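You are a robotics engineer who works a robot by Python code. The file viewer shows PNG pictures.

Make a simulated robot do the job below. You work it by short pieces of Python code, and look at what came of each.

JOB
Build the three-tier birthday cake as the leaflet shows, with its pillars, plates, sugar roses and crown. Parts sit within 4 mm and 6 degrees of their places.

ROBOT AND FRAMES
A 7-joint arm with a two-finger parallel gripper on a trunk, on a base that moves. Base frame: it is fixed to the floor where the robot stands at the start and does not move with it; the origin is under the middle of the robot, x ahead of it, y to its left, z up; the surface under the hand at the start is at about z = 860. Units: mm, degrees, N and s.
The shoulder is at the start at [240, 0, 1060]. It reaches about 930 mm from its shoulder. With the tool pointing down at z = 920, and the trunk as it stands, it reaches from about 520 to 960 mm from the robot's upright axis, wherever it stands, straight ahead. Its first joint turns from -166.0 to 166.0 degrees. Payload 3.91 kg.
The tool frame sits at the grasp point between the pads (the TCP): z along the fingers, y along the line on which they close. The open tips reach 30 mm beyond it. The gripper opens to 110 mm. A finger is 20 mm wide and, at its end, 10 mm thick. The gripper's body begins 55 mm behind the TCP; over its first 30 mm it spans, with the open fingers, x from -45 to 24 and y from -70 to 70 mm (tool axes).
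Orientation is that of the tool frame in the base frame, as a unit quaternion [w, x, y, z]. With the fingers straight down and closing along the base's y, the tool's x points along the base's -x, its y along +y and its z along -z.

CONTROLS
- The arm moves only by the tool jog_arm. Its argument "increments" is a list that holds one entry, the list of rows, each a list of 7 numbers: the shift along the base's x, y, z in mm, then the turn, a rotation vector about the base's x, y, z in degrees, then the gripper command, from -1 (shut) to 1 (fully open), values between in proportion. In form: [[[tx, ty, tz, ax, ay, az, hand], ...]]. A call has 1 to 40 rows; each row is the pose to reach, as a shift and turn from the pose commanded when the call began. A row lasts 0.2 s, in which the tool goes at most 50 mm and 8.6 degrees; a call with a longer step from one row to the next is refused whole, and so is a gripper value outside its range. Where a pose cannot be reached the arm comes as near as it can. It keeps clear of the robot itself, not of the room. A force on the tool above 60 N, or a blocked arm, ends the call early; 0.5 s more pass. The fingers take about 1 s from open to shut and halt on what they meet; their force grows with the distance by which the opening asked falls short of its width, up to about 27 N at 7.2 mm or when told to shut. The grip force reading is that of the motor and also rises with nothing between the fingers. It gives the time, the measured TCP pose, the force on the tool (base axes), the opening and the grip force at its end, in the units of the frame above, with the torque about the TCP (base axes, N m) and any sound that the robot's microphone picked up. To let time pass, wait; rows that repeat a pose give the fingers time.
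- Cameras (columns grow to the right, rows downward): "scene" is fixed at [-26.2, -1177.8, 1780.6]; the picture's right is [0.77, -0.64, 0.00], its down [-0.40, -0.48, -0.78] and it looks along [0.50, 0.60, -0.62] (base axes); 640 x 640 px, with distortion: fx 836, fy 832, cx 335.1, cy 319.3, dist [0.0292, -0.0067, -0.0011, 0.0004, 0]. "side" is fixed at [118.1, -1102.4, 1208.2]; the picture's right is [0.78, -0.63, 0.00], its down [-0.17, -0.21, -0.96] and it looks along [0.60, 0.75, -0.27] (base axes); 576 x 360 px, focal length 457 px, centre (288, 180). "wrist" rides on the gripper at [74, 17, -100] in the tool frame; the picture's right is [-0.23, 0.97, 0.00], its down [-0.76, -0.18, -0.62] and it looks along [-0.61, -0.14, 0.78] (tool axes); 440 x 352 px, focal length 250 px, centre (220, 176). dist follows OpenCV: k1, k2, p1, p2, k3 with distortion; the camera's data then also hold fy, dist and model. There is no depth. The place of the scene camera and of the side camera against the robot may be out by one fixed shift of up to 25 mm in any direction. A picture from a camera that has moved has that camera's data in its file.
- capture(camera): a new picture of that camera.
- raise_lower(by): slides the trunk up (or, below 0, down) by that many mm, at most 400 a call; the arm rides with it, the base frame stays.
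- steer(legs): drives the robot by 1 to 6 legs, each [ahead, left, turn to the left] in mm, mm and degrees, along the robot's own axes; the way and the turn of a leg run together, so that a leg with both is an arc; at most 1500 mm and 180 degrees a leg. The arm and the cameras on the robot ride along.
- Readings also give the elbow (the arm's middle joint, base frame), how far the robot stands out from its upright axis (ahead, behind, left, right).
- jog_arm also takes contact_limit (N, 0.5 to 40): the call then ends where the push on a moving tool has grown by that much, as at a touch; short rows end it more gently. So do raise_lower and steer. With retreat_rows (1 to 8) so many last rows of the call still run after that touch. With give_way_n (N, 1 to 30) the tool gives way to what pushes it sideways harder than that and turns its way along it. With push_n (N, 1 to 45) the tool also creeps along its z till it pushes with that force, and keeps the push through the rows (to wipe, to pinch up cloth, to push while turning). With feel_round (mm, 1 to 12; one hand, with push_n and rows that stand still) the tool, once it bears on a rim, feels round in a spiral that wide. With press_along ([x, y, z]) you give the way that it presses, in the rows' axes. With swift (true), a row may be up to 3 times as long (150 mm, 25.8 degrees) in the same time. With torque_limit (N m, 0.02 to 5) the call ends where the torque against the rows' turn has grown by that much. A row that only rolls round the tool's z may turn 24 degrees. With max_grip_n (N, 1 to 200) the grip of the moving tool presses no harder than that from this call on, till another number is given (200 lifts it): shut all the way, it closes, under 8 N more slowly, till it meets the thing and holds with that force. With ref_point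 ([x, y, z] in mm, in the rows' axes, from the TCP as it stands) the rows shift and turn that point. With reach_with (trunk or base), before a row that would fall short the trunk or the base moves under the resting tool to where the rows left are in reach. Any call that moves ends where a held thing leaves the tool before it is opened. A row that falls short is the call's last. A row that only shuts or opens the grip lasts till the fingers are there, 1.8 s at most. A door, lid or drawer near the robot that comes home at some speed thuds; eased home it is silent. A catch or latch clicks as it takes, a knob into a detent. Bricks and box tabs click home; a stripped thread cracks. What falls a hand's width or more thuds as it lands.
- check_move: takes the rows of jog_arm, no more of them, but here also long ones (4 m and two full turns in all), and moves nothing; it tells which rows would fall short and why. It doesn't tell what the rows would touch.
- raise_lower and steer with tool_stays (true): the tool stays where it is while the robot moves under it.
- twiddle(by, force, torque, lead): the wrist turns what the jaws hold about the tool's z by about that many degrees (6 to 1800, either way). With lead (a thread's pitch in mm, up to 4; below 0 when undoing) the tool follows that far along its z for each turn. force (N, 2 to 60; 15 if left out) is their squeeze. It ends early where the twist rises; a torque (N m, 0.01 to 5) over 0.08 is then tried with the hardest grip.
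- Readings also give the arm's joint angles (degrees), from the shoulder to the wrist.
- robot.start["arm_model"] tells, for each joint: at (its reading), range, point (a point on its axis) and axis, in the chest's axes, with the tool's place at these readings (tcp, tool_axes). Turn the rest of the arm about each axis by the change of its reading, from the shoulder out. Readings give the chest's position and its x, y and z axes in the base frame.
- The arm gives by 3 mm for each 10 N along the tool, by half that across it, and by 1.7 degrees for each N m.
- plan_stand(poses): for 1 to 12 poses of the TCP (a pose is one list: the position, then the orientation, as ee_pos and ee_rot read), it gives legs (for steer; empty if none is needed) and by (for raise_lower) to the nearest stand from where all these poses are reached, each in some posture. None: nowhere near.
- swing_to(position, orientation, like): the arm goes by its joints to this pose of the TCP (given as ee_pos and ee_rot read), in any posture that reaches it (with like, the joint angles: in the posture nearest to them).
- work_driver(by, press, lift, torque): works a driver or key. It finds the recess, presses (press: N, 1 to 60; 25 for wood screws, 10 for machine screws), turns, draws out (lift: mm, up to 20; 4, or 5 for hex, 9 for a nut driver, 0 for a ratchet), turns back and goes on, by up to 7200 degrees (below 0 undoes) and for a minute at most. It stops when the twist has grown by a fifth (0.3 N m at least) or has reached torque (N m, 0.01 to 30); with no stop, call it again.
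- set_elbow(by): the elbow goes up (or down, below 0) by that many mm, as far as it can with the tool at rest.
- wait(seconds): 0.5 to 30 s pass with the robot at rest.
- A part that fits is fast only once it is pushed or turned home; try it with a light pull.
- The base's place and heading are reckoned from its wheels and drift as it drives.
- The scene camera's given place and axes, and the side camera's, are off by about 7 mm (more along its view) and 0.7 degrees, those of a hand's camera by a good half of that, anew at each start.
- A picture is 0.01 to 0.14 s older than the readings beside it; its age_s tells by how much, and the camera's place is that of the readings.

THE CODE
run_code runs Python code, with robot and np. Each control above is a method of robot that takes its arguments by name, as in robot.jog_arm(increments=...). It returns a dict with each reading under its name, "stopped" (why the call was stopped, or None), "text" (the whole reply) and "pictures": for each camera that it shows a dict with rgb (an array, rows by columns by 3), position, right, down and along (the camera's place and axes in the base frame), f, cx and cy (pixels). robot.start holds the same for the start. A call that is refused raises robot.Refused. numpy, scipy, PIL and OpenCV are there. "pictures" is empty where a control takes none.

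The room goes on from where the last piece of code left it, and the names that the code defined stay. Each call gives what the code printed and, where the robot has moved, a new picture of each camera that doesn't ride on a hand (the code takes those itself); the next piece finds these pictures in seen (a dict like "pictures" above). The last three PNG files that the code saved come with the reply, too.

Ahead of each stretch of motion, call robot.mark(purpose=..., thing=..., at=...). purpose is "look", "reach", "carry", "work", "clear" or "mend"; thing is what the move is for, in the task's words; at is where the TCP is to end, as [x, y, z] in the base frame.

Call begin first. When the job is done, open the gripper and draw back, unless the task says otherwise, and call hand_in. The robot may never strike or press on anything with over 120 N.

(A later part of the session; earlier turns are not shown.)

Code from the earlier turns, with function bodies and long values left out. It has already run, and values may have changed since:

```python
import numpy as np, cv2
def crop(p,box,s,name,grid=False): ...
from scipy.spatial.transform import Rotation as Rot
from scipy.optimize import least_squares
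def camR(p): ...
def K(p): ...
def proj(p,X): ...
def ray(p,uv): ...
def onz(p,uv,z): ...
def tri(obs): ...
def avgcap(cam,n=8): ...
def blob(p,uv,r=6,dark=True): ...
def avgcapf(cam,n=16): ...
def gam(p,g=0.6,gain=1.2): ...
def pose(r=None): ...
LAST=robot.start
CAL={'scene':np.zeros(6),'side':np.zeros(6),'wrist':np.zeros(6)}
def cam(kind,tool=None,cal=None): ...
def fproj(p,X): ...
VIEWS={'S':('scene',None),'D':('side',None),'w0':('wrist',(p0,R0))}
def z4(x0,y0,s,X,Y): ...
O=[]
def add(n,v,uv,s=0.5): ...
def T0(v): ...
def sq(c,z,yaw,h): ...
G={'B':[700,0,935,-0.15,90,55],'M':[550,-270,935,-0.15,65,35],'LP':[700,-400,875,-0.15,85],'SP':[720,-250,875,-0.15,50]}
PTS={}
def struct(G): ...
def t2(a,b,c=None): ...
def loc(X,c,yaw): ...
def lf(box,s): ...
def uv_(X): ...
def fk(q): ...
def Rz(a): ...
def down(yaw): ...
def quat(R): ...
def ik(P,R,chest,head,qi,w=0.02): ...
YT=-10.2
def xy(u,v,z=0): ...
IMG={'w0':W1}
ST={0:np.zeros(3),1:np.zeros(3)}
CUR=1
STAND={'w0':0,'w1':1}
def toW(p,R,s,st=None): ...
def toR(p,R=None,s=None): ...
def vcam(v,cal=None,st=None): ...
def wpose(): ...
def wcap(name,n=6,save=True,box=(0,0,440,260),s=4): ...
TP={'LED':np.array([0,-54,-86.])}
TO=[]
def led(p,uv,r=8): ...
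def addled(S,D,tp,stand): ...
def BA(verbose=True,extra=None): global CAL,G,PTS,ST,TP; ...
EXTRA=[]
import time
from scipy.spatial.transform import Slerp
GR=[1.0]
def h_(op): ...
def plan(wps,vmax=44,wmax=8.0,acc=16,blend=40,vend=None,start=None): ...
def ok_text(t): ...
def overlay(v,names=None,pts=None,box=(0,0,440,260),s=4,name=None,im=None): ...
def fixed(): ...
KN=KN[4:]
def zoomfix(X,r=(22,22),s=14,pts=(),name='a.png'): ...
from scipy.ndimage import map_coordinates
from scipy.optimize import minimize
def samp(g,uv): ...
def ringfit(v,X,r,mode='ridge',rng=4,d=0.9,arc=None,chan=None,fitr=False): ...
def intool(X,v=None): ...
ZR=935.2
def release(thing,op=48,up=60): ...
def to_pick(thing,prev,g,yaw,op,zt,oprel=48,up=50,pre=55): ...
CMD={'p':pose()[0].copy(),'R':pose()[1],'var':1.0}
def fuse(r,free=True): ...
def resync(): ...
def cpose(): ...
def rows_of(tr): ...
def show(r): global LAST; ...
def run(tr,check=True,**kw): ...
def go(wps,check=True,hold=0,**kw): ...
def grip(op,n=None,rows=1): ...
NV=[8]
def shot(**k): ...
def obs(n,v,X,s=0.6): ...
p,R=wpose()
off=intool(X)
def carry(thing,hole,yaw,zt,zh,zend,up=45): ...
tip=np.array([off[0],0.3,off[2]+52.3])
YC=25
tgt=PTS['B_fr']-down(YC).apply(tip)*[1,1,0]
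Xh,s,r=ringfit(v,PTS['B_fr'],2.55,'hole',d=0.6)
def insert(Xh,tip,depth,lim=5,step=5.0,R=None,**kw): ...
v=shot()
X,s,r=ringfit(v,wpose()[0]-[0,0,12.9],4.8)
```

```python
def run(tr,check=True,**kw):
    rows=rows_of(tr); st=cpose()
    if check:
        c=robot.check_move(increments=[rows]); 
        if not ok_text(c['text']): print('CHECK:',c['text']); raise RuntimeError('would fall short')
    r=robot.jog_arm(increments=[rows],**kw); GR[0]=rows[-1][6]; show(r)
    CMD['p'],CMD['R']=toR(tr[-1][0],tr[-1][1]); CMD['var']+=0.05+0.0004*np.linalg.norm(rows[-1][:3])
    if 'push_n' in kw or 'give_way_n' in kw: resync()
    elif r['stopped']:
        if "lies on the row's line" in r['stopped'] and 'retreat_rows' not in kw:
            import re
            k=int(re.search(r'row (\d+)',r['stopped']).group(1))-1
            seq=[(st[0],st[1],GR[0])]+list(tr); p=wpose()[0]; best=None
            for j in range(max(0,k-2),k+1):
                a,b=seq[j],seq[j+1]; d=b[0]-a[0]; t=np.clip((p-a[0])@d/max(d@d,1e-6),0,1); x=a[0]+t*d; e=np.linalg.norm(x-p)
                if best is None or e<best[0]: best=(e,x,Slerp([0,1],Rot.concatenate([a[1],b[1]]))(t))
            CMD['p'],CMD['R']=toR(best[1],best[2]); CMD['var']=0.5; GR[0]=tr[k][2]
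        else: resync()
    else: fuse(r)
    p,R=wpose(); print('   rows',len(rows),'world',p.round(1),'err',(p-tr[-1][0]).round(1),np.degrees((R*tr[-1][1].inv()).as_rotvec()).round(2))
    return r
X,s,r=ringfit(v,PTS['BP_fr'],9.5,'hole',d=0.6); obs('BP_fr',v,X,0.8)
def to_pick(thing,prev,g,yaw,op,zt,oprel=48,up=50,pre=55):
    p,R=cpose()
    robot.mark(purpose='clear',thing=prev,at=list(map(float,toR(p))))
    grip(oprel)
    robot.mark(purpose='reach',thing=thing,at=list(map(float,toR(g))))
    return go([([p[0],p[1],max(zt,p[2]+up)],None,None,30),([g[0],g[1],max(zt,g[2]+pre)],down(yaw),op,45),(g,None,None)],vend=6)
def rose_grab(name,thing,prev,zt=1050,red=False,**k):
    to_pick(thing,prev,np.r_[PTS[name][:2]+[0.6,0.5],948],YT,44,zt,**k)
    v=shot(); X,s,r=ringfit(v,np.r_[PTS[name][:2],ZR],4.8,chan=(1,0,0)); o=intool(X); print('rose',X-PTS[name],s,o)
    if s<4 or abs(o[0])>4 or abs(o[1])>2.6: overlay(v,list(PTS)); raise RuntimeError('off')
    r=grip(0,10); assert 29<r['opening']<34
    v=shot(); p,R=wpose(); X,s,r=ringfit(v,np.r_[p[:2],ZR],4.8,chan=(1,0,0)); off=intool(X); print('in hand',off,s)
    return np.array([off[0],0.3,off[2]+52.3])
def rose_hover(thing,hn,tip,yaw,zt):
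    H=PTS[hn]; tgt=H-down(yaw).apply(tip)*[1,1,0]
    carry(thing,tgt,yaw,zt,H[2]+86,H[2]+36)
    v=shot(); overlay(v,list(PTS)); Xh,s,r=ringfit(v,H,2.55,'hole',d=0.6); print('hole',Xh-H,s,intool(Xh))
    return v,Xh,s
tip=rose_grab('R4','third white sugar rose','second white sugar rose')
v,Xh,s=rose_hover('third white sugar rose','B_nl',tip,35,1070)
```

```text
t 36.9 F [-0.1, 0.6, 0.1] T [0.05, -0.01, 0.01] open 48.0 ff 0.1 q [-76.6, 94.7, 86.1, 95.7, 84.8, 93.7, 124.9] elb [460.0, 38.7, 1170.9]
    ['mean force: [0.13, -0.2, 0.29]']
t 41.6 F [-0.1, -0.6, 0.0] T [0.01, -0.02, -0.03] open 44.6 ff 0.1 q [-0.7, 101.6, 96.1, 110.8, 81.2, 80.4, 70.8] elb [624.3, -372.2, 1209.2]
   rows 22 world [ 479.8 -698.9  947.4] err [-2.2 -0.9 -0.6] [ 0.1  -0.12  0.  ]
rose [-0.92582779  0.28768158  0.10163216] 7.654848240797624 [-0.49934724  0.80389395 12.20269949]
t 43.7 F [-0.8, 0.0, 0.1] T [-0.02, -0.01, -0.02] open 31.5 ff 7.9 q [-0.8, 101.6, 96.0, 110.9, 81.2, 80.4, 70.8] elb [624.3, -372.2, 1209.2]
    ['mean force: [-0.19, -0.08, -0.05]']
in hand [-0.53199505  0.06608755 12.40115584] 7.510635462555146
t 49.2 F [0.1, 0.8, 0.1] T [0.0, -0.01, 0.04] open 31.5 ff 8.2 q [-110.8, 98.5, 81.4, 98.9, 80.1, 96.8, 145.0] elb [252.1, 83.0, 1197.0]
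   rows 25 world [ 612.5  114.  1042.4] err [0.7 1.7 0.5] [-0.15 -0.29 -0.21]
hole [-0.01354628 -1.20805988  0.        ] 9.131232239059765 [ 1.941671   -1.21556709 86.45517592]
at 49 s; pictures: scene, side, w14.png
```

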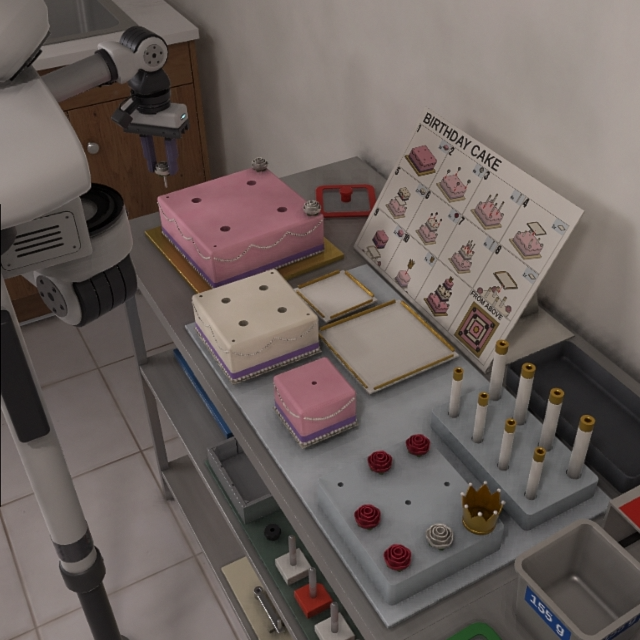

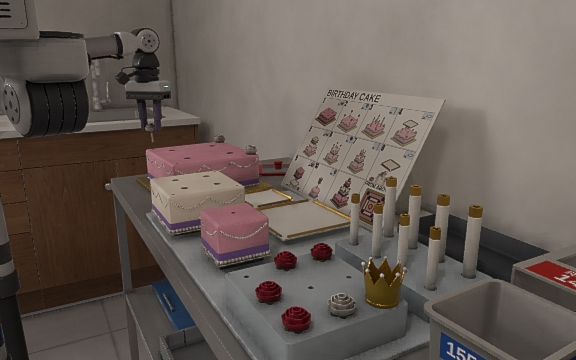

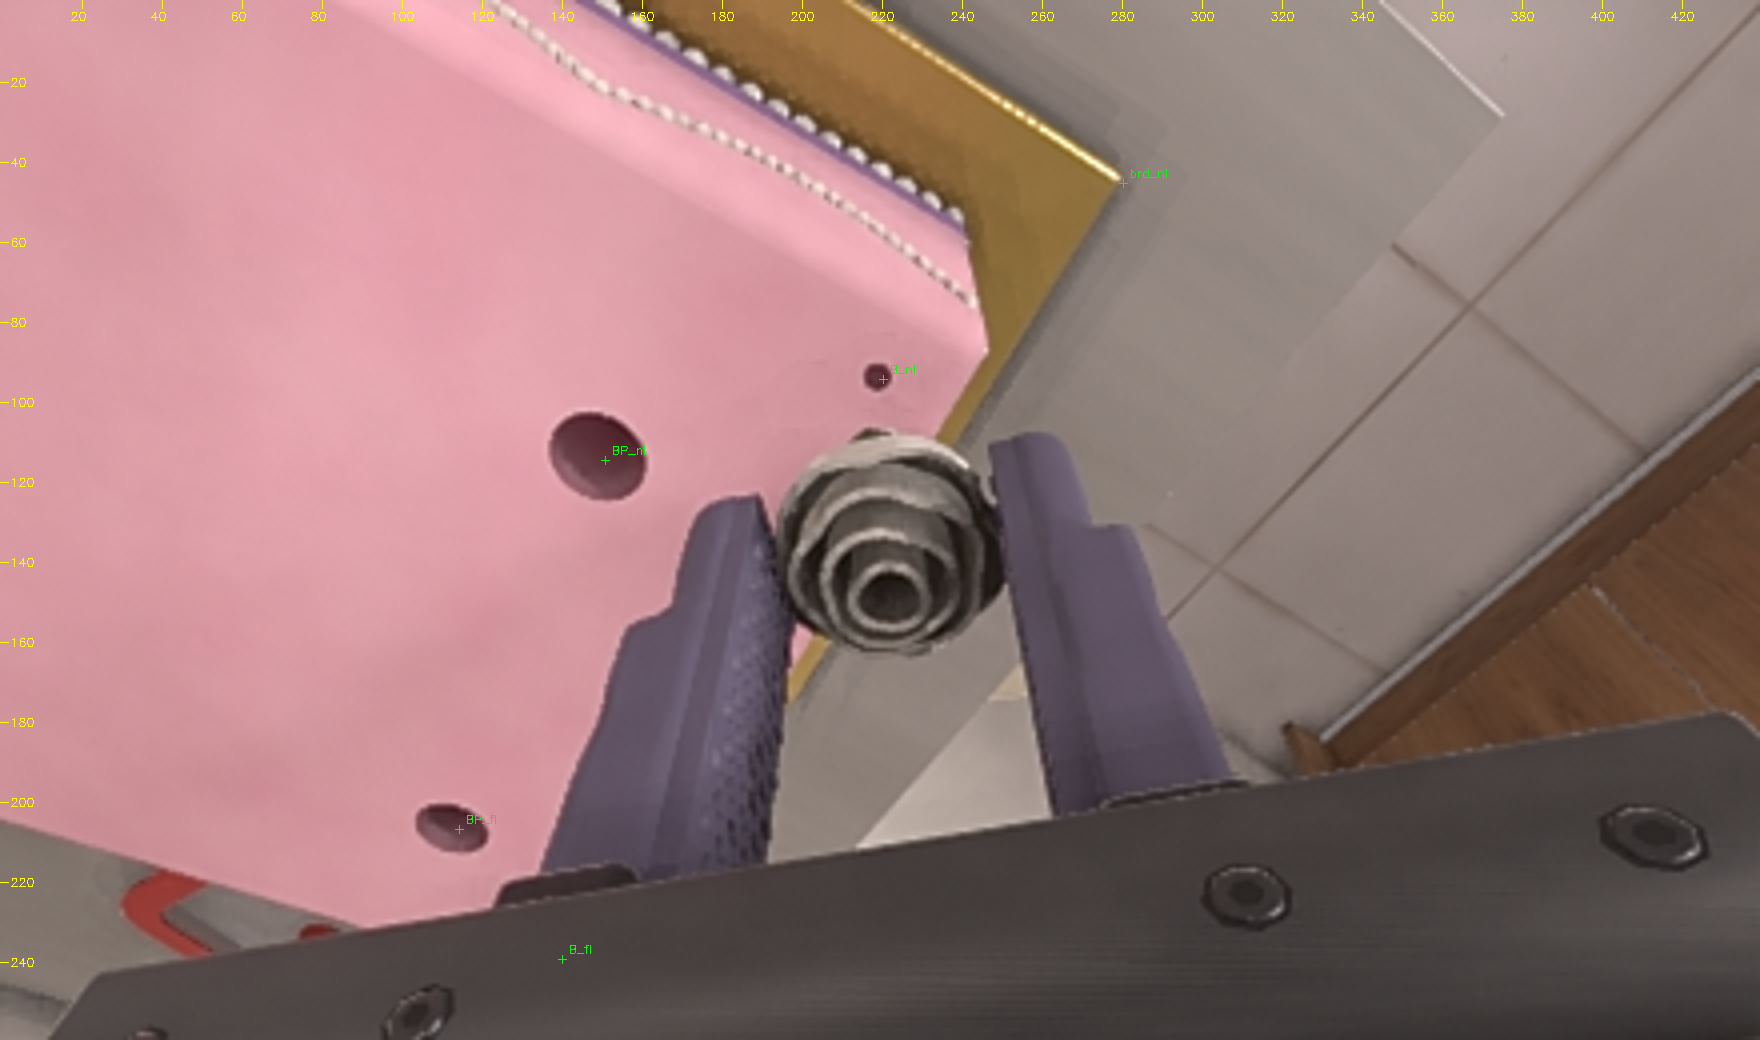

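```python
def addholes(v,names,r):
    for n in names:
        X,s,_=ringfit(v,PTS[n],r,'hole',d=0.6); print(n,(X-PTS[n]).round(1),round(s,1))
        if s>6: obs(n,v,X,0.4)
obs('B_nl',v,Xh,0.4); addholes(v,['BP_nl','BP_fl'],9.5)
def rose_seat(Xh,tip):
    insert(Xh,tip,29.3+4,lim=5); z=wpose()[0][2]; print('seat',z-Xh[2]); assert z-Xh[2]<38, 'not seated'
rose_seat(Xh,tip)
tip=rose_grab('R7','fourth white sugar rose','third white sugar rose')
v,Xh,s=rose_hover('fourth white sugar rose','B_nr',tip,15,1070)
```

```text
BP_nl [ 0.1 -1.4  0. ] 8.9
BP_fl [ 0.5 -1.7  0. ] 7.4
   shift [ -1.06  -2.71 -21.75]
t 52.2 F [-1.0, 0.3, 0.8] T [0.02, 0.03, 0.03] open 31.5 ff 8.5 q [-111.4, 95.0, 85.6, 101.6, 84.2, 93.0, 144.0] elb [253.5, 81.5, 1172.1]
    ["stopped in row 12: the force on the tool changed by as much as was asked; the commanded pose now lies on the row's line, as far along as the tool got"]
   rows 12 world [612.5 109.6 993.3] err [ 1.4 -0.7  6.2] [ 0.02 -0.14 -0.23]
seat 37.35281612735059
t 53.0 F [0.4, 0.3, -0.6] T [0.02, -0.01, 0.03] open 48.5 ff 0.1 q [-111.4, 95.0, 85.6, 101.6, 84.2, 93.0, 144.0] elb [250.8, 85.7, 1173.9]
    ['mean force: [0.25, 0.16, 0.26]']
t 59.0 F [0.1, 0.2, -0.7] T [-0.02, 0.03, 0.0] open 45.6 ff 0.1 q [9.8, 100.2, 97.1, 98.4, 80.9, 81.5, 72.3] elb [602.4, -434.2, 1196.7]
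   rows 27 world [ 468.3 -767.   946. ] err [-1.4 -0.4 -2. ] [-0.11  0.01  0.23]
rose [-0.04741478 -0.62720566 -0.23563581] 7.062980533956527 [-0.85697161 -0.55076229 10.80127134]
t 60.7 F [-0.4, 1.0, 0.0] T [0.0, -0.01, -0.02] open 31.4 ff 8.4 q [9.8, 100.2, 97.1, 98.3, 80.8, 81.6, 72.4] elb [603.6, -433.0, 1200.6]
    ['mean force: [-0.11, 0.16, -0.05]']
in hand [-0.32975561  0.00934203 11.40006289] 7.463693006434073
t 65.5 F [-0.3, 0.7, 0.2] T [0.01, 0.02, -0.03] open 31.4 ff 7.7 q [-108.3, 99.6, 75.8, 129.0, 73.9, 94.9, 132.0] elb [270.7, 78.6, 1206.1]
   rows 22 world [ 586.7  -89.3 1041.3] err [-1.5 -0.7 -0.6] [ 0.34  0.05 -0.39]
hole [-1.26060181 -2.09735413  0.        ] 9.179511387189715 [-0.14376553 -1.65266395 85.34462102]
at 66 s; pictures: scene, side, w17.png
```

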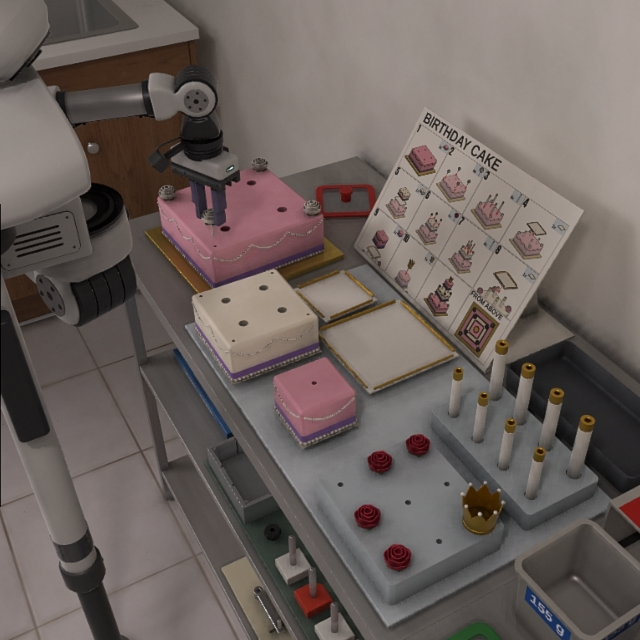

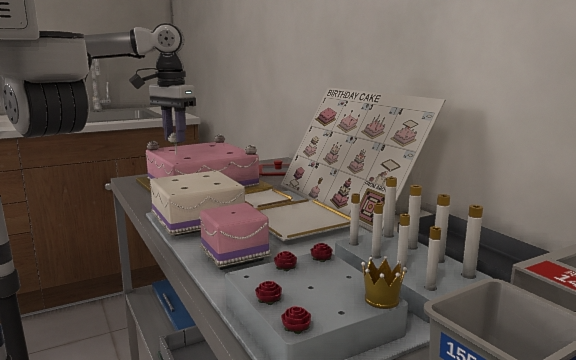

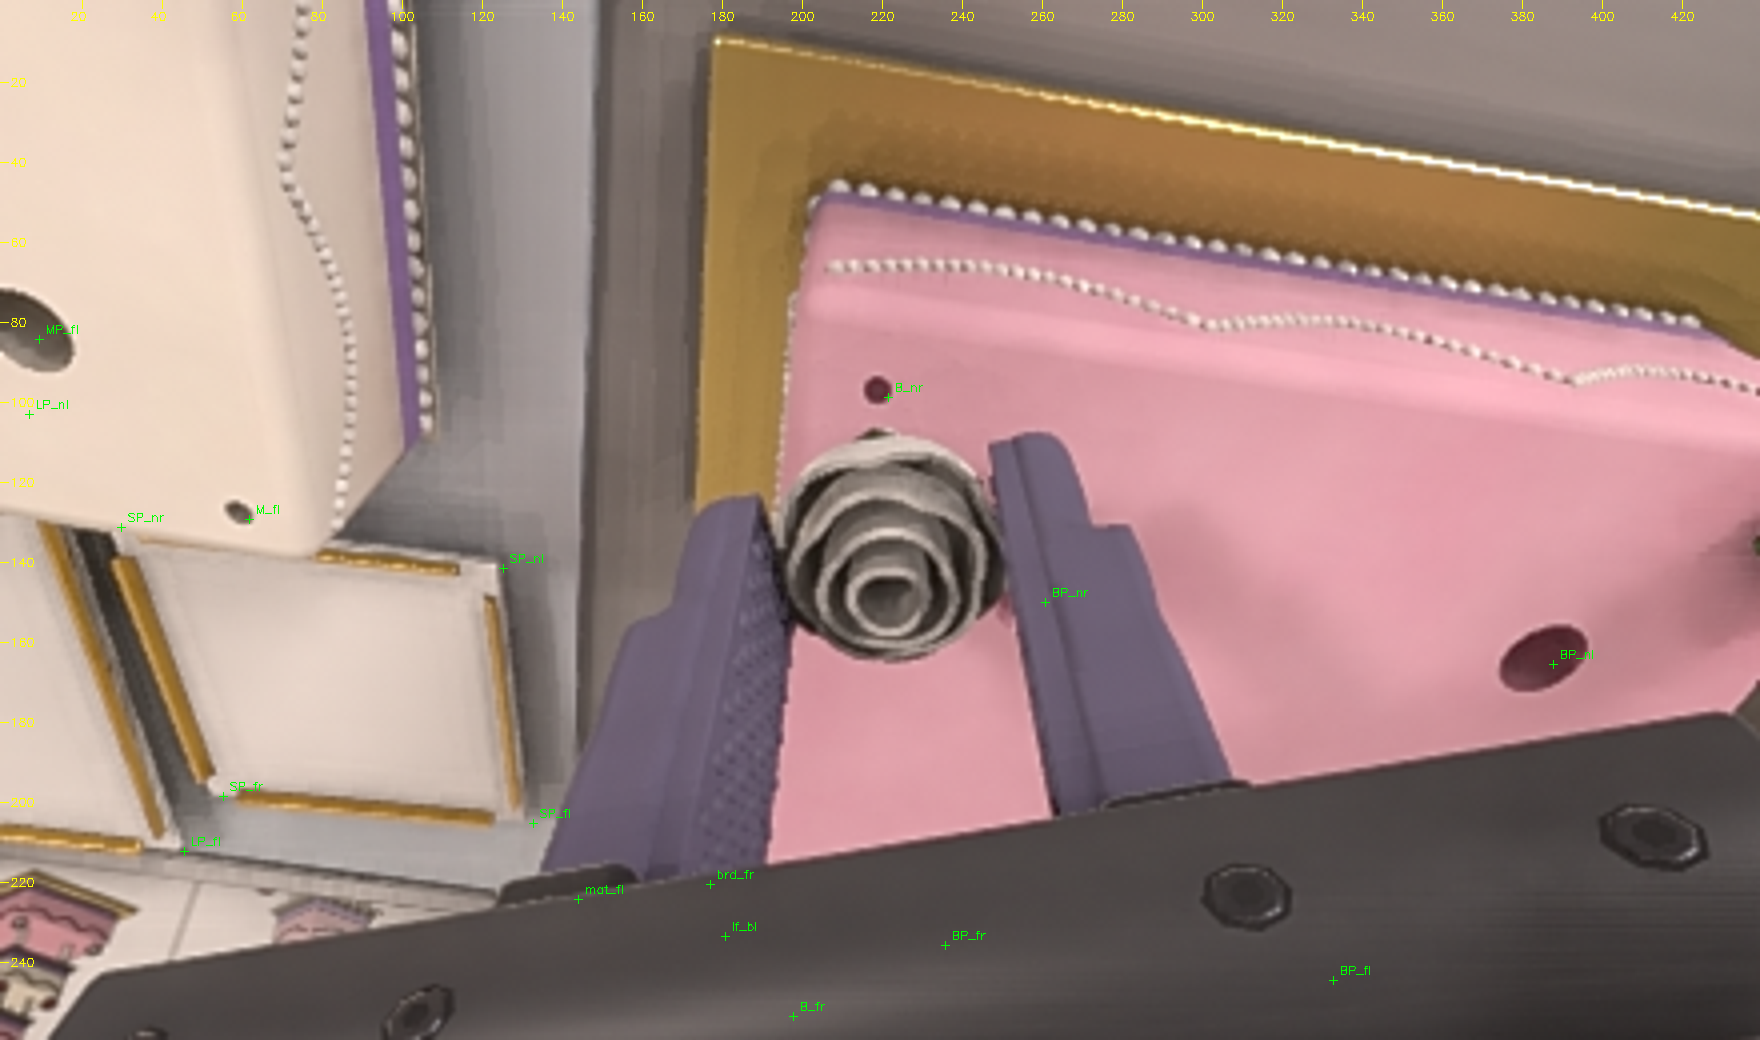

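```python
obs('B_nr',v,Xh,0.4); addholes(v,['BP_nl'],9.5); addholes(v,['M_fl'],2.55)
rose_seat(Xh,tip)
g=PTS['PL0']+[0,0,6]
p,R=cpose()
robot.mark(purpose='clear',thing='fourth white sugar rose',at=list(map(float,toR(p)))); grip(48)
robot.mark(purpose='reach',thing='first long pillar',at=list(map(float,toR(g))))
go([([p[0],p[1],1075],None,None,40),(g+[0,0,75],down(YT),38,35),(g+[0,0,48],None,None)],vend=6)
v=shot(); overlay(v,list(PTS)); addled(*fixed(),pose(),CUR)
```

```text
BP_nl [-1.3 -3.1  0. ] 7.9
M_fl [-1.5 -1.6  0. ] 9.7
   shift [  0.3   -1.81 -21.66]
t 68.6 F [-0.5, 0.8, 0.1] T [0.02, -0.02, -0.01] open 31.4 ff 8.5 q [-108.1, 96.2, 82.8, 131.2, 80.9, 91.3, 130.6] elb [268.5, 84.2, 1185.4]
    ["stopped in row 12: the force on the tool changed by as much as was asked; the commanded pose now lies on the row's line, as far along as the tool got"]
   rows 12 world [588.4 -90.6 991.4] err [0.5 0.1 4.7] [ 0.13 -0.21  0.33]
seat 35.452816127350616
t 69.4 F [-0.7, -0.2, 0.9] T [0.03, -0.01, -0.01] open 48.3 ff 0.1 q [-108.1, 96.2, 82.8, 131.2, 80.8, 91.3, 130.6] elb [268.5, 84.2, 1185.4]
    ['mean force: [0.13, 0.2, 0.06]']
t 73.6 F [-0.2, -0.4, 0.1] T [-0.01, 0.01, 0.01] open 38.3 ff 0.1 q [-15.2, 107.1, 90.1, 84.0, 73.2, 91.7, 110.4] elb [628.5, -284.2, 1247.0]
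   rows 18 world [ 726.2 -632.8 1060.5] err [ 0.7 -1.1 -1.7] [ 0.09 -0.24  0.  ]
led S [545.1 285.1] [-0.2  0.8]
led D [422.6  96.1] [0.2 0.6]
at 74 s; pictures: scene, side, w18.png
```

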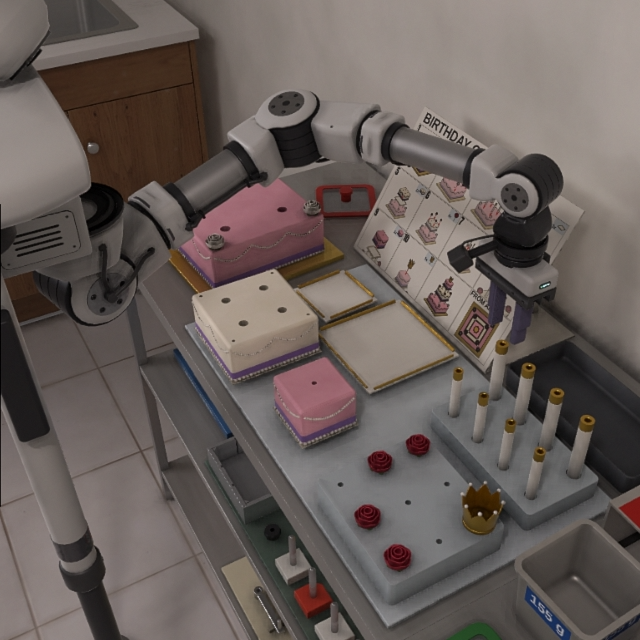

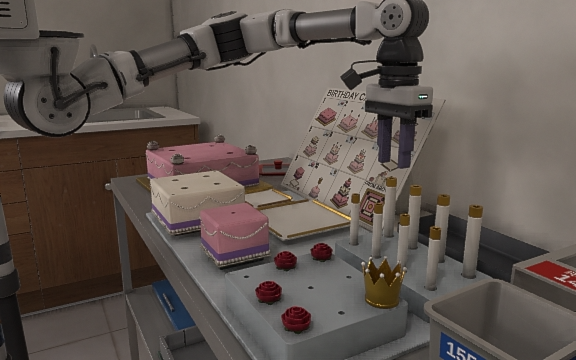

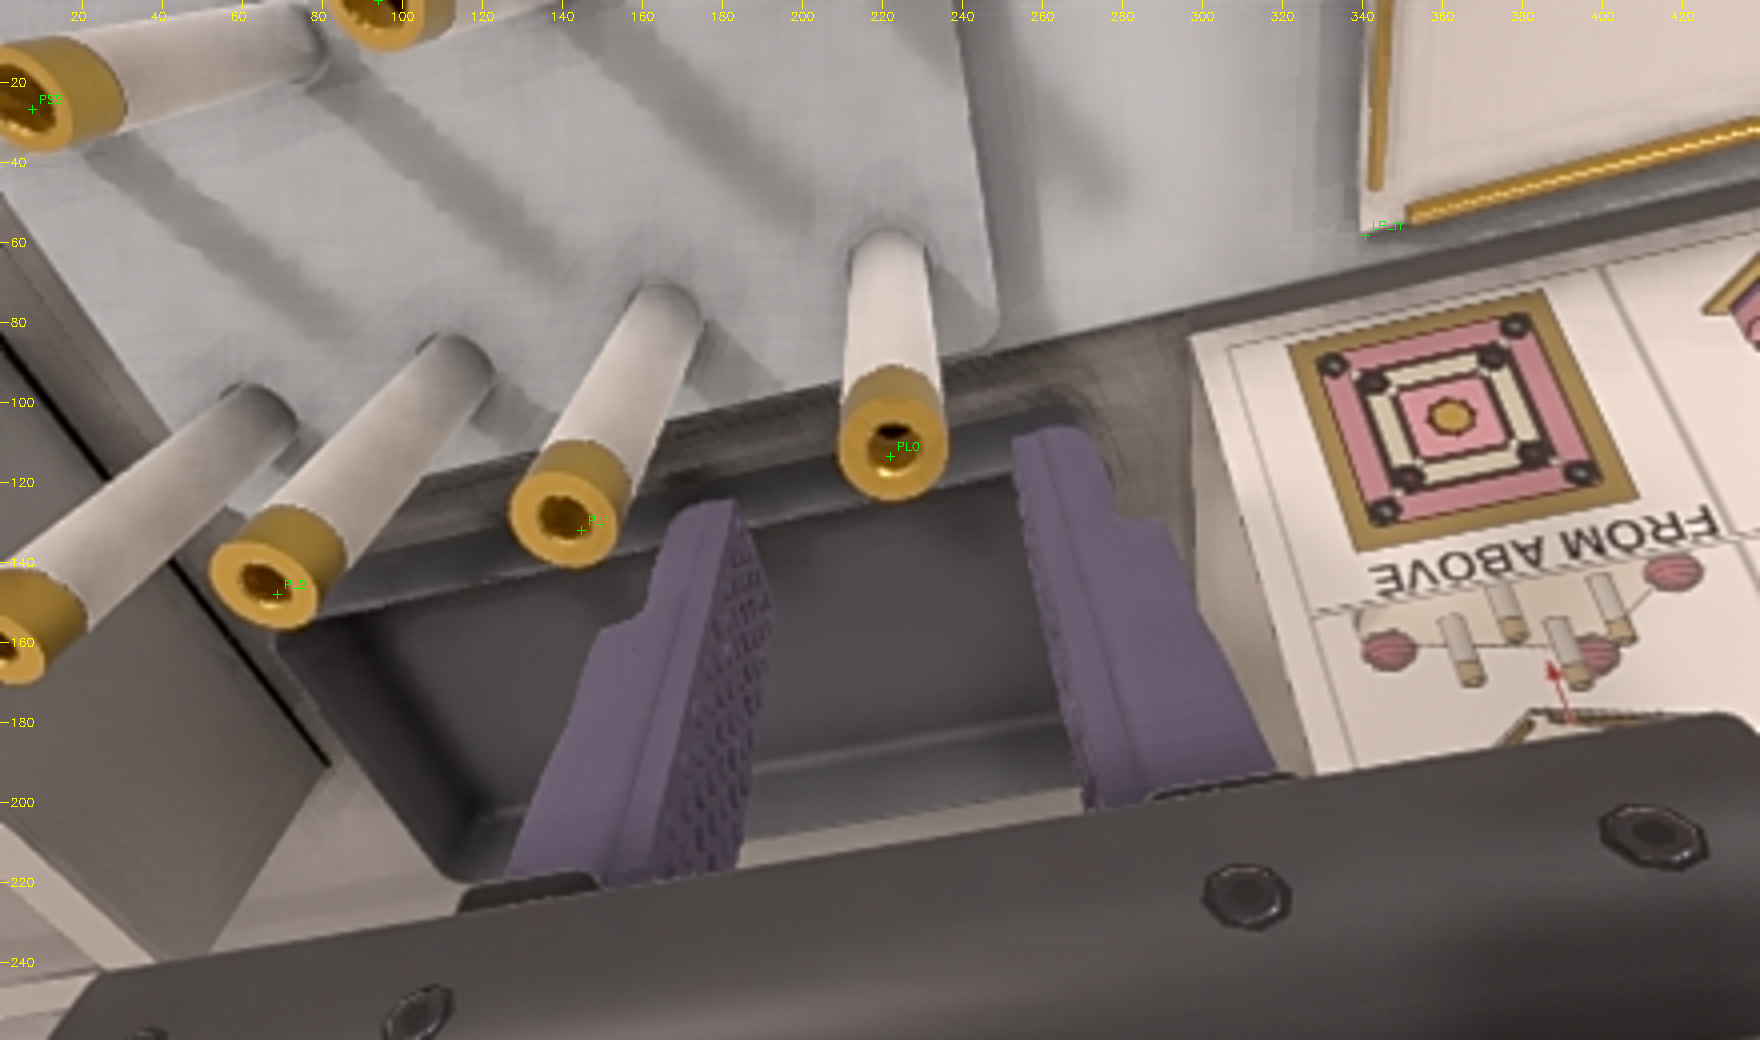

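```python
VN={}
def vcam(v,cal=None,st=None,vn=None):
    k,t=VIEWS[v]
    if t is None: return cam(k,None,cal)
    p,R=toW(*t,STAND[v],st)
    if vn is not None and v in vn: p=p+vn[v][:3]; R=Rot.from_rotvec(np.radians(vn[v][3:]))*R
    return cam(k,(p,R),cal)
def BA(verbose=True):
    global CAL,G,PTS,ST,TP,VN
    sp=struct(G)
    names=sorted({o[0] for o in O if o[0] not in sp})
    for n in names:
        if n not in PTS:
            ob=[(vcam(o[1]),o[2]) for o in O if o[0]==n]
            PTS[n]=tri(ob)[0] if len(ob)>1 else onz(*ob[0],900)[0]
    sts=[s for s in ST if s!=0]
    byv={v:[o for o in O if o[1]==v] for v in VIEWS}; byv={v:o for v,o in byv.items() if o}
    wv=[v for v in byv if v[0]=='w']
    A={v:([o[0] for o in os],np.array([o[2] for o in os]),np.array([o[3] for o in os])[:,None]) for v,os in byv.items()}
    x0=np.concatenate([CAL['scene'],CAL['side'],CAL['wrist']]+[ST[s] for s in sts]+[TP[k] for k in TP]+[VN.get(v,np.zeros(6)) for v in wv]+[np.array(G[g],float) for g in G]+[PTS[n] for n in names])
    def un(x):
        cal={'scene':x[:6],'side':x[6:12],'wrist':x[12:18]}; i=18; g2={}; st={0:np.zeros(3)}; tp={}; vn={}
        for s in sts: st[s]=x[i:i+3]; i+=3
        for k in TP: tp[k]=x[i:i+3]; i+=3
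        for v in wv: vn[v]=x[i:i+6]; i+=6
        for g in G: g2[g]=x[i:i+len(G[g])]; i+=len(G[g])
        P=struct(g2)
        for n in names: P[n]=x[i:i+3]; i+=3
        return cal,g2,P,st,tp,vn
    cache={}
    def cc(key,fn):
        if key not in cache:
            if len(cache)>5000: cache.clear()
            cache[key]=fn()
        return cache[key]
    def res(x):
        cal,g2,P,st,tp,vn=un(x); r=[]
        sb=b''.join(st[s].tobytes() for s in st)
        C={v:cc((v,cal[VIEWS[v][0]].tobytes(),sb,vn[v].tobytes() if v in vn else b''),lambda:vcam(v,cal,st,vn)) for v in byv}
        for v,(ns,uv,sg) in A.items(): r.append(((fproj(C[v],np.array([P[n] for n in ns]))-uv)/sg).ravel())
        cw=cc(('k',cal['wrist'].tobytes()),lambda:vcam('w0',cal,st))
        for X,v,uv,s in KN: r.append((fproj(C[v] if v!='w0' else cw,X)[0]-uv)/s)
        for i,(n,v,t,s,uv,sg) in enumerate(TO):
            p,M=cc((i,sb),lambda:(lambda a:(a[0],a[1].as_matrix()))(toW(*t,s,st))); r.append((fproj(C[v],p+M@tp[n])[0]-uv)/0.7)
        r+= [cal['scene'][:3]/16,cal['side'][:3]/16,cal['scene'][3:]/0.6,cal['side'][3:]/0.6,cal['wrist'][:3]/4,cal['wrist'][3:]/0.35]+[st[s]/[10,10,1] for s in sts]+[vn[v]/[.8,.8,.6,.12,.12,.12] for v in wv]
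        for e in EXTRA: r.append(np.atleast_1d(e(cal,g2,P)))
        return np.concatenate(r)
    s=least_squares(res,x0,loss='soft_l1',f_scale=2,x_scale='jac',max_nfev=12)
    CAL,G,P,ST,TP,VN=un(s.x); PTS.update(P)
    if verbose:
        print('cost',s.cost,len(s.fun))
        for k in CAL: print(k,CAL[k].round(2))
        print({k:v.round(2) for k,v in ST.items()},TP)
        print({k:v.round(1).tolist() for k,v in VN.items()})
        for g in G: print(g,G[g].round(1),'yaw',np.degrees(G[g][3]).round(2))
        for o in O:
            e=fproj(vcam(o[1],vn=VN),PTS[o[0]])[0]-o[2]
            if np.abs(e).max()>2.5*o[3]: print('out',o[0],o[1],e.round(1))
    return names
for n,XY in [('PL0',(893,446)),('PL1',(564,517)),('PL2',(265,583))]: add(n,v,z4(0,0,4,*XY),0.5)
add('LP_fr',v,z4(0,0,4,1360,235),0.6)
add('SP_fl','w10',z4(0,0,4,474,166),0.6); add('SP_fl','w11',z4(0,0,4,384,203),0.6)
add('mat_fl','w10',z4(0,0,4,512,394),0.8); add('mat_fl','w11',z4(0,0,4,446,462),0.8)
add('SP_nl','w17',z4(0,0,4,496,566),0.6); add('SP_fl','w17',z4(0,0,4,524,819),0.6); add('LP_fl','w17',z4(0,0,4,181,846),0.7)
add('brd_nl','w14',z4(0,0,4,1121,180),0.7)
O=[o for o in O if not(o[0]=='brd_fr' and o[1]=='D')]
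add('brd_fr','w10',z4(0,0,4,688,382),0.8); add('brd_fr','w11',z4(0,0,4,648,446),0.8)
for n,XY in [('C5',(212,651)),('C6',(394,675)),('C4',(115,730)),('C3',(159,845)),('C2',(294,924))]: add(n,'w8',z4(0,0,4,*XY),0.5)
EXTRA=[lambda cal,g,P: (np.array([P['PL%d'%i][2] for i in range(1,4)])-P['PL0'][2])/0.3, lambda cal,g,P: (np.array([P['PS%d'%i][2] for i in range(1,4)])-P['PS0'][2])/0.3]
t=time.time(); names=BA(); print(time.time()-t)
for n in names: print(n,PTS[n].round(1))
```

```text
cost 46.572809711969384 527
scene [-6.27  1.48 12.08 -0.41  0.91 -0.18]
side [-4.3  -2.1   3.01  0.34 -0.03 -0.21]
wrist [-4.7  -0.97 -0.34 -0.01  0.02  0.05]
{0: array([0., 0., 0.]), 1: array([ 1.62, -2.61,  0.28])} {'LED': array([ -0.83847507, -56.65702099, -87.94247907])}
{'w0': [-0.1, -0.1, -0.2, -0.0, 0.0, 0.0], 'w1': [-0.3, -0.4, -0.3, -0.0, 0.0, -0.0], 'w2': [-0.4, -0.1, -0.3, 0.0, -0.0, -0.1], 'w3': [0.2, 0.6, 0.0, 0.0, -0.0, 0.0], 'w4': [0.4, -0.3, -0.1, 0.0, -0.0, -0.0], 'w5': [-0.0, -0.4, -0.0, -0.0, 0.0, 0.0], 'w8': [-1.0, -0.7, -0.0, 0.0, 0.0, -0.0], 'w10': [0.7, 0.2, 0.2, -0.0, -0.0, -0.0], 'w11': [-1.2, 0.2, -0.1, 0.0, 0.0, -0.0], 'w14': [-0.2, -0.1, -0.2, -0.0, 0.0, 0.0], 'w17': [0.5, 1.0, 0.6, 0.0, -0.1, 0.1], 'w18': [0.8, 0.1, 0.5, 0.0, 0.0, 0.1]}
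B [700.1   0.2 956.5  -0.1 101.1  60. ] yaw -6.7
M [ 541.6 -271.3  956.3   -0.2   65.1   34. ] yaw -10.25
LP [ 700.8 -416.1  880.6   -0.2   86.7] yaw -8.93
SP [ 721.7 -259.6  881.6   -0.1   54.3] yaw -6.21
6.56792426109314
C0 [ 551.3 -762.9  958.8]
C1 [ 555.2 -782.   958.5]
C2 [ 544.6 -798.4  958.8]
C3 [ 525.5 -802.5  959.1]
C4 [ 509.2 -791.9  959. ]
C5 [ 505.3 -772.9  958.9]
C6 [ 515.8 -756.8  958.8]
C7 [ 534.6 -752.7  959.4]
H0 [ 433.3 -617.4  912.2]
PL0 [ 725.9 -629.9 1007.2]
PL1 [ 715.6 -686.7 1007.2]
PL2 [ 705.6 -743.6 1007.2]
PL3 [ 695.5 -800.6 1007.2]
PS0 [ 652.2 -616.2  989.2]
PS1 [ 641.8 -673.4  989.1]
PS2 [ 632.  -729.8  989.2]
PS3 [ 622.3 -786.8  989.2]
R0 [ 433.4 -617.8  935.2]
R1 [ 493.9 -628.4  935.1]
R2 [ 555.4 -638.9  934.3]
R3 [ 420.9 -686.4  935.2]
R4 [ 481.6 -697.4  935.2]
R5 [ 542.5 -708.4  935.4]
R6 [ 409. -755.  935.]
R7 [ 469.1 -766.1  935.6]
T [ 505.  -473.2  951.5]
Tc_nr [ 449.4 -511.8  883.1]
brd_fr [ 826.5 -159.9  871. ]
brd_nl [574.5 161.9 867.3]
lf_bl [ 862.1 -148.7  867.6]
lf_tl [1016.4 -168.2 1119.2]
lf_tr [ 937.4 -585.8 1124. ]
mat_fl [ 843.8 -209.1  863.7]
mat_nl [ 478.8 -142.9  864.9]
mat_nr [ 362.6 -792.5  865.8]
at 74 s; pictures: none, as the robot has not moved
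```

```python
ZPL=1007.2
X,s,r=ringfit(v,PTS['PL0'],4.0,'hole',d=0.6,chan=(1,0,0),fitr=True); print(X,s,r,intool(X))
pm,Rm=wpose(); p,Rc=cpose()
g=p+(X-pm)+[0,0,5]
go([(g,down(YT),32)],vmax=25,acc=12,vend=6)
r=grip(0,16)
v=shot(); overlay(v,[],box=(120,40,320,210),s=6)
X,s,r=ringfit(v,np.r_[wpose()[0][:2],ZPL],4.0,'hole',d=0.6,chan=(1,0,0),fitr=True); off=intool(X); print('in hand',off,s,r)
g=PTS['BP_fl']
p,R=cpose()
tr=plan([([p[0],p[1],1165],None,None,30),([g[0],g[1],1170],down(30),None,30),([g[0],g[1],956.5+140+25],None,None)],start=cpose(),vend=6)
print(len(tr),robot.check_move(increments=[rows_of(tr)])['text'])
```

```text
[ 725.02434081 -629.85448304 1007.23373696] 8.140922419637077 4.140172356203603 [ 2.09036677  1.66461847 53.26277099]
t 75.6 F [-1.1, 0.0, 0.9] T [0.03, -0.04, -0.01] open 34.3 ff 0.1 q [-16.1, 103.7, 92.8, 86.9, 76.2, 87.8, 109.1] elb [635.2, -278.8, 1222.1]
   rows 4 world [ 726.2 -629.  1014.1] err [1.6 0.2 0.8] [-0.24 -0.09  0.15]
t 76.5 F [0.3, 0.2, 0.2] T [0.03, -0.01, 0.0] open 17.2 ff 16.1 q [-16.0, 103.7, 92.8, 86.9, 76.2, 87.8, 109.1] elb [635.2, -278.8, 1222.1]
    ['mean force: [0.29, -0.24, -0.2]']
in hand [-0.75139638  0.14026916  6.90130256] 5.146983606648212 4.379808435201388
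23 every row is in reach
at 77 s; pictures: scene, side, w19.png
```

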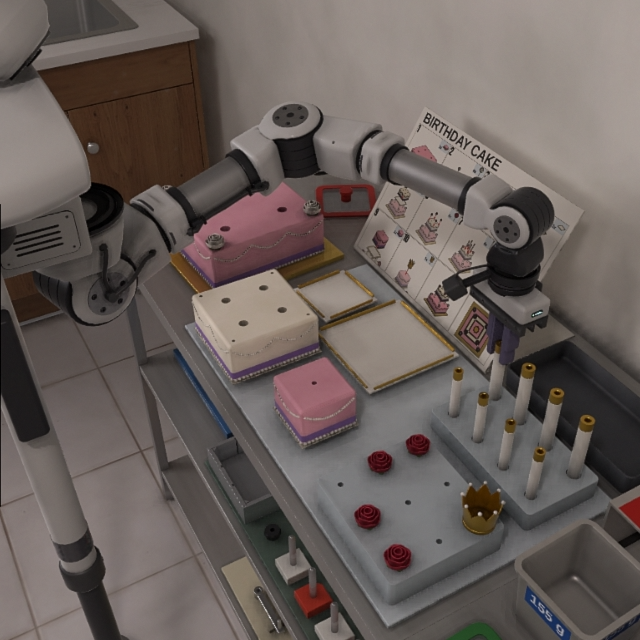

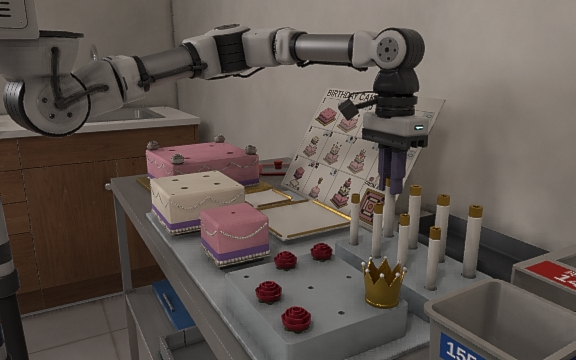

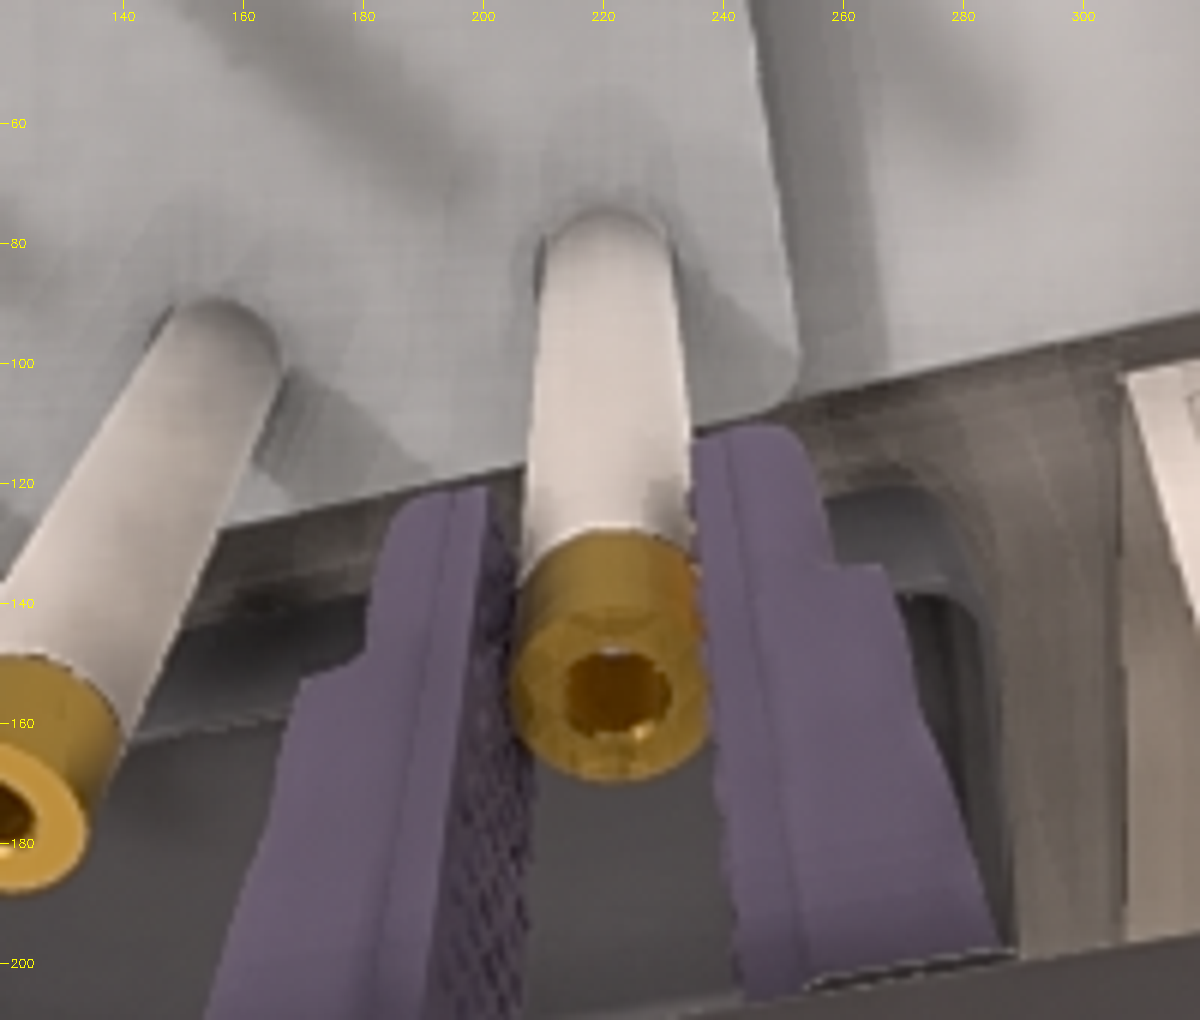

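```python
robot.mark(purpose='carry',thing='first long pillar',at=list(map(float,toR(np.r_[g[:2],1010]))))
go([([p[0],p[1],1160],None,None,60),([g[0],g[1],1160],down(30),None,30),([g[0],g[1],1124],None,None)],vend=6)
v=shot(); overlay(v,list(PTS),box=(120,20,320,190),s=6); fixed(); p,R=wpose()
zoomfix(p+R.apply([0,0,110]),r=(25,40),s=12,pts=[p+R.apply([0,0,k]) for k in (60,100,120,140)]+[PTS['BP_fl']])
```

```text
t 81.8 F [0.4, 0.0, 0.2] T [0.01, 0.0, -0.01] open 17.1 ff 15.6 q [-83.9, 104.4, 79.3, 74.6, 78.4, 104.0, 145.7] elb [415.8, 48.5, 1233.3]
   rows 23 world [ 765.    55.7 1123. ] err [-1.8  2.9 -1. ] [-0.14  0.08  0.07]
at 82 s; pictures: scene, side, w20.png, a.png
```

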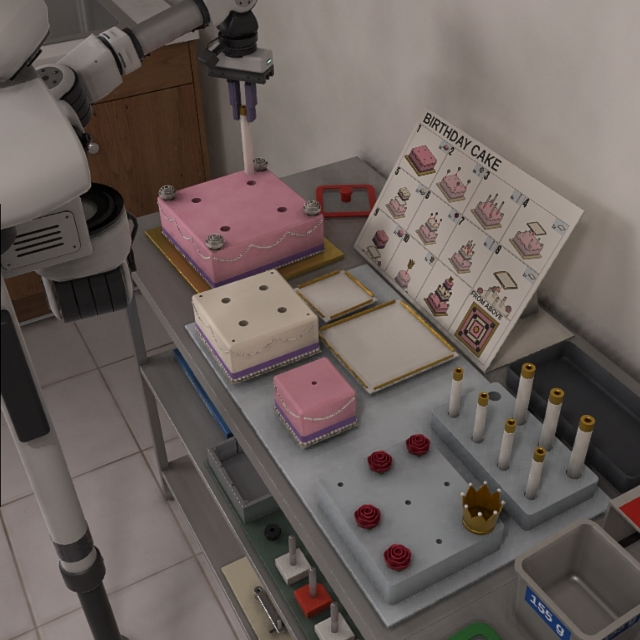

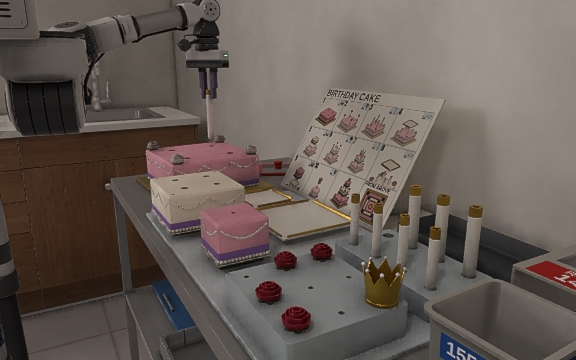

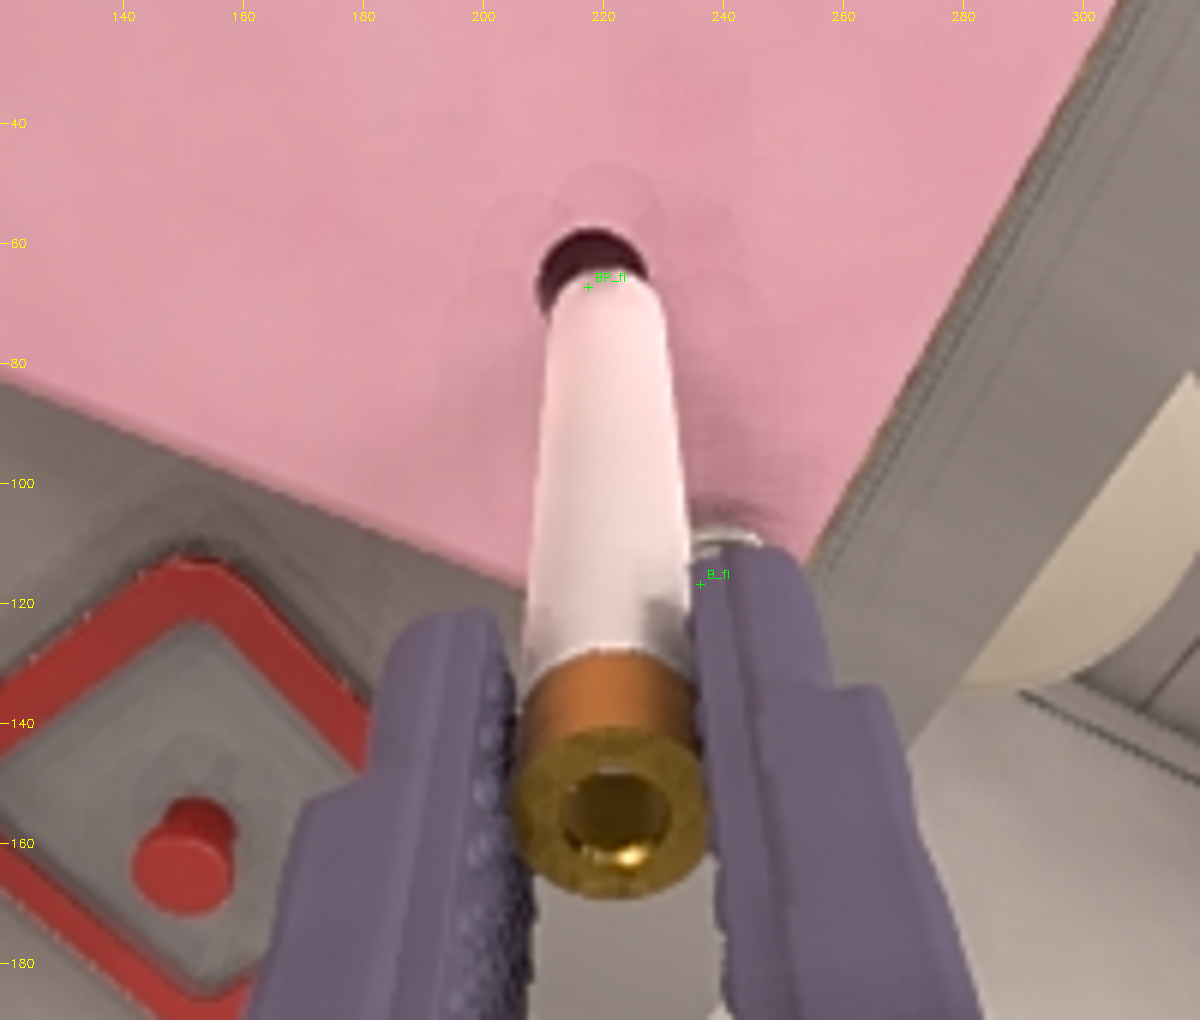

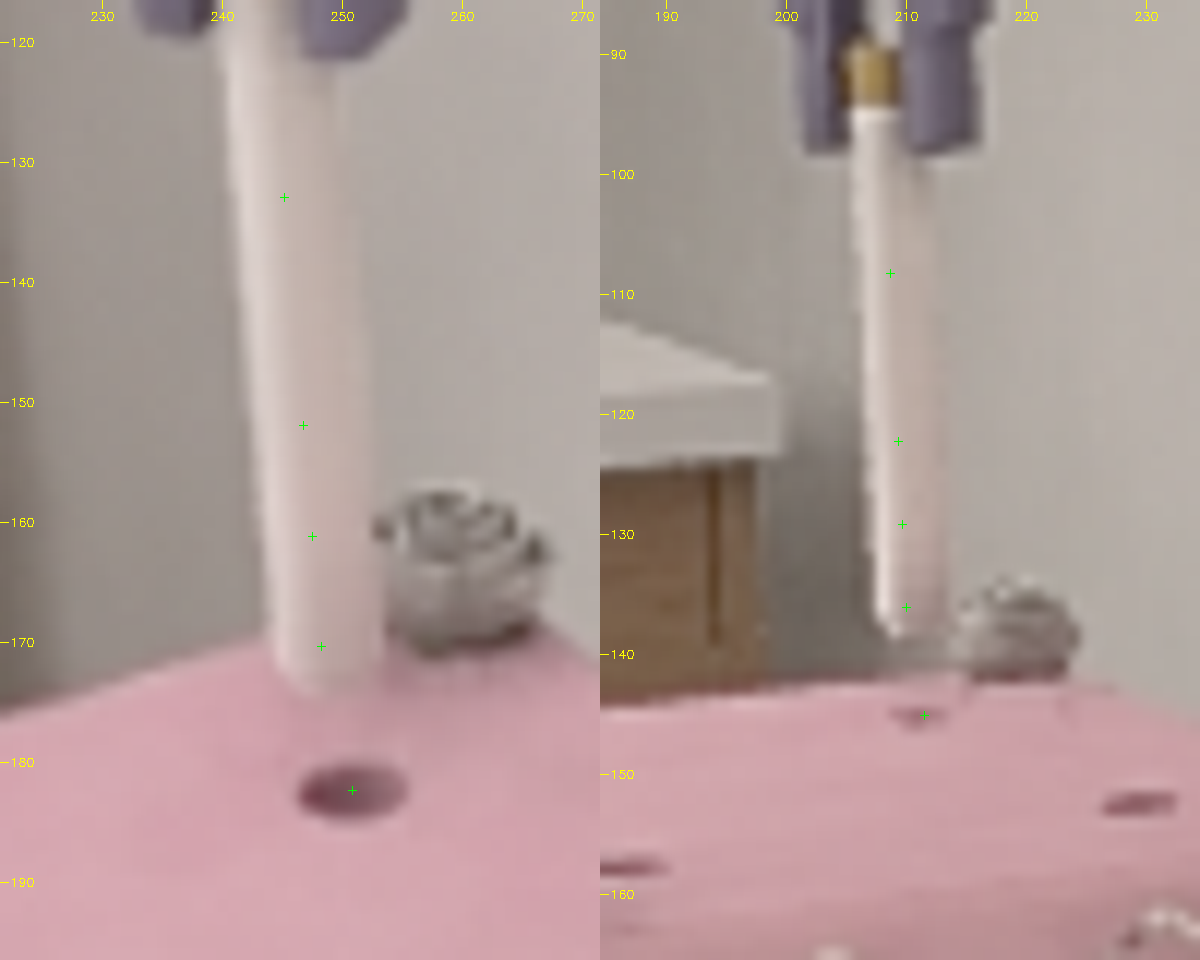

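```python
def pil_meas(v,H,rh,rp,zt,yaw,x0):
    p,R=wpose(); a=yaw+180-8
    Xh,s,_=ringfit(v,H,rh,'hole',d=0.7,arc=(a-65,a+65),chan=(1,0,0),rng=3.5)
    # the foot: side edges + end arc
    c=vcam(v); g=IMG[v]['f32'][...,1]
    Xf,s2,_=ringfit(v,p+R.apply([x0,0.3,zt]),rp,'disc',d=0.7,arc=(a-85,a+85),chan=(0,1,0),rng=2.1)
    print('hole',(Xh-H).round(1),round(s,1),intool(Xh).round(2),'foot',intool(Xf).round(2),round(s2,1))
    return Xh,intool(Xf),s
for zt in (141,144,147): Xh,ft,s=pil_meas(v,PTS['BP_fl'],9.5,8.7,zt,30,-0.7)
th=np.radians(np.arange(0,360,20)); U=np.c_[np.cos(th),np.sin(th),0*th]
overlay(v,[],pts=list(Xh+9.5*U)+list(p+R.apply(ft)+8.7*U),box=(195,50,245,100),s=20)
```

```text
hole [0.1 0.8 0. ] 10.5 [ -1.    -2.5  166.52] foot [ -0.15   0.03 141.  ] 9.6
hole [0.1 0.8 0. ] 10.5 [ -1.    -2.5  166.52] foot [ -0.91  -0.16 144.  ] 9.6
hole [0.1 0.8 0. ] 10.5 [ -1.    -2.5  166.52] foot [ -1.66  -0.34 147.  ] 9.5
at 82 s; pictures: w20.png
```

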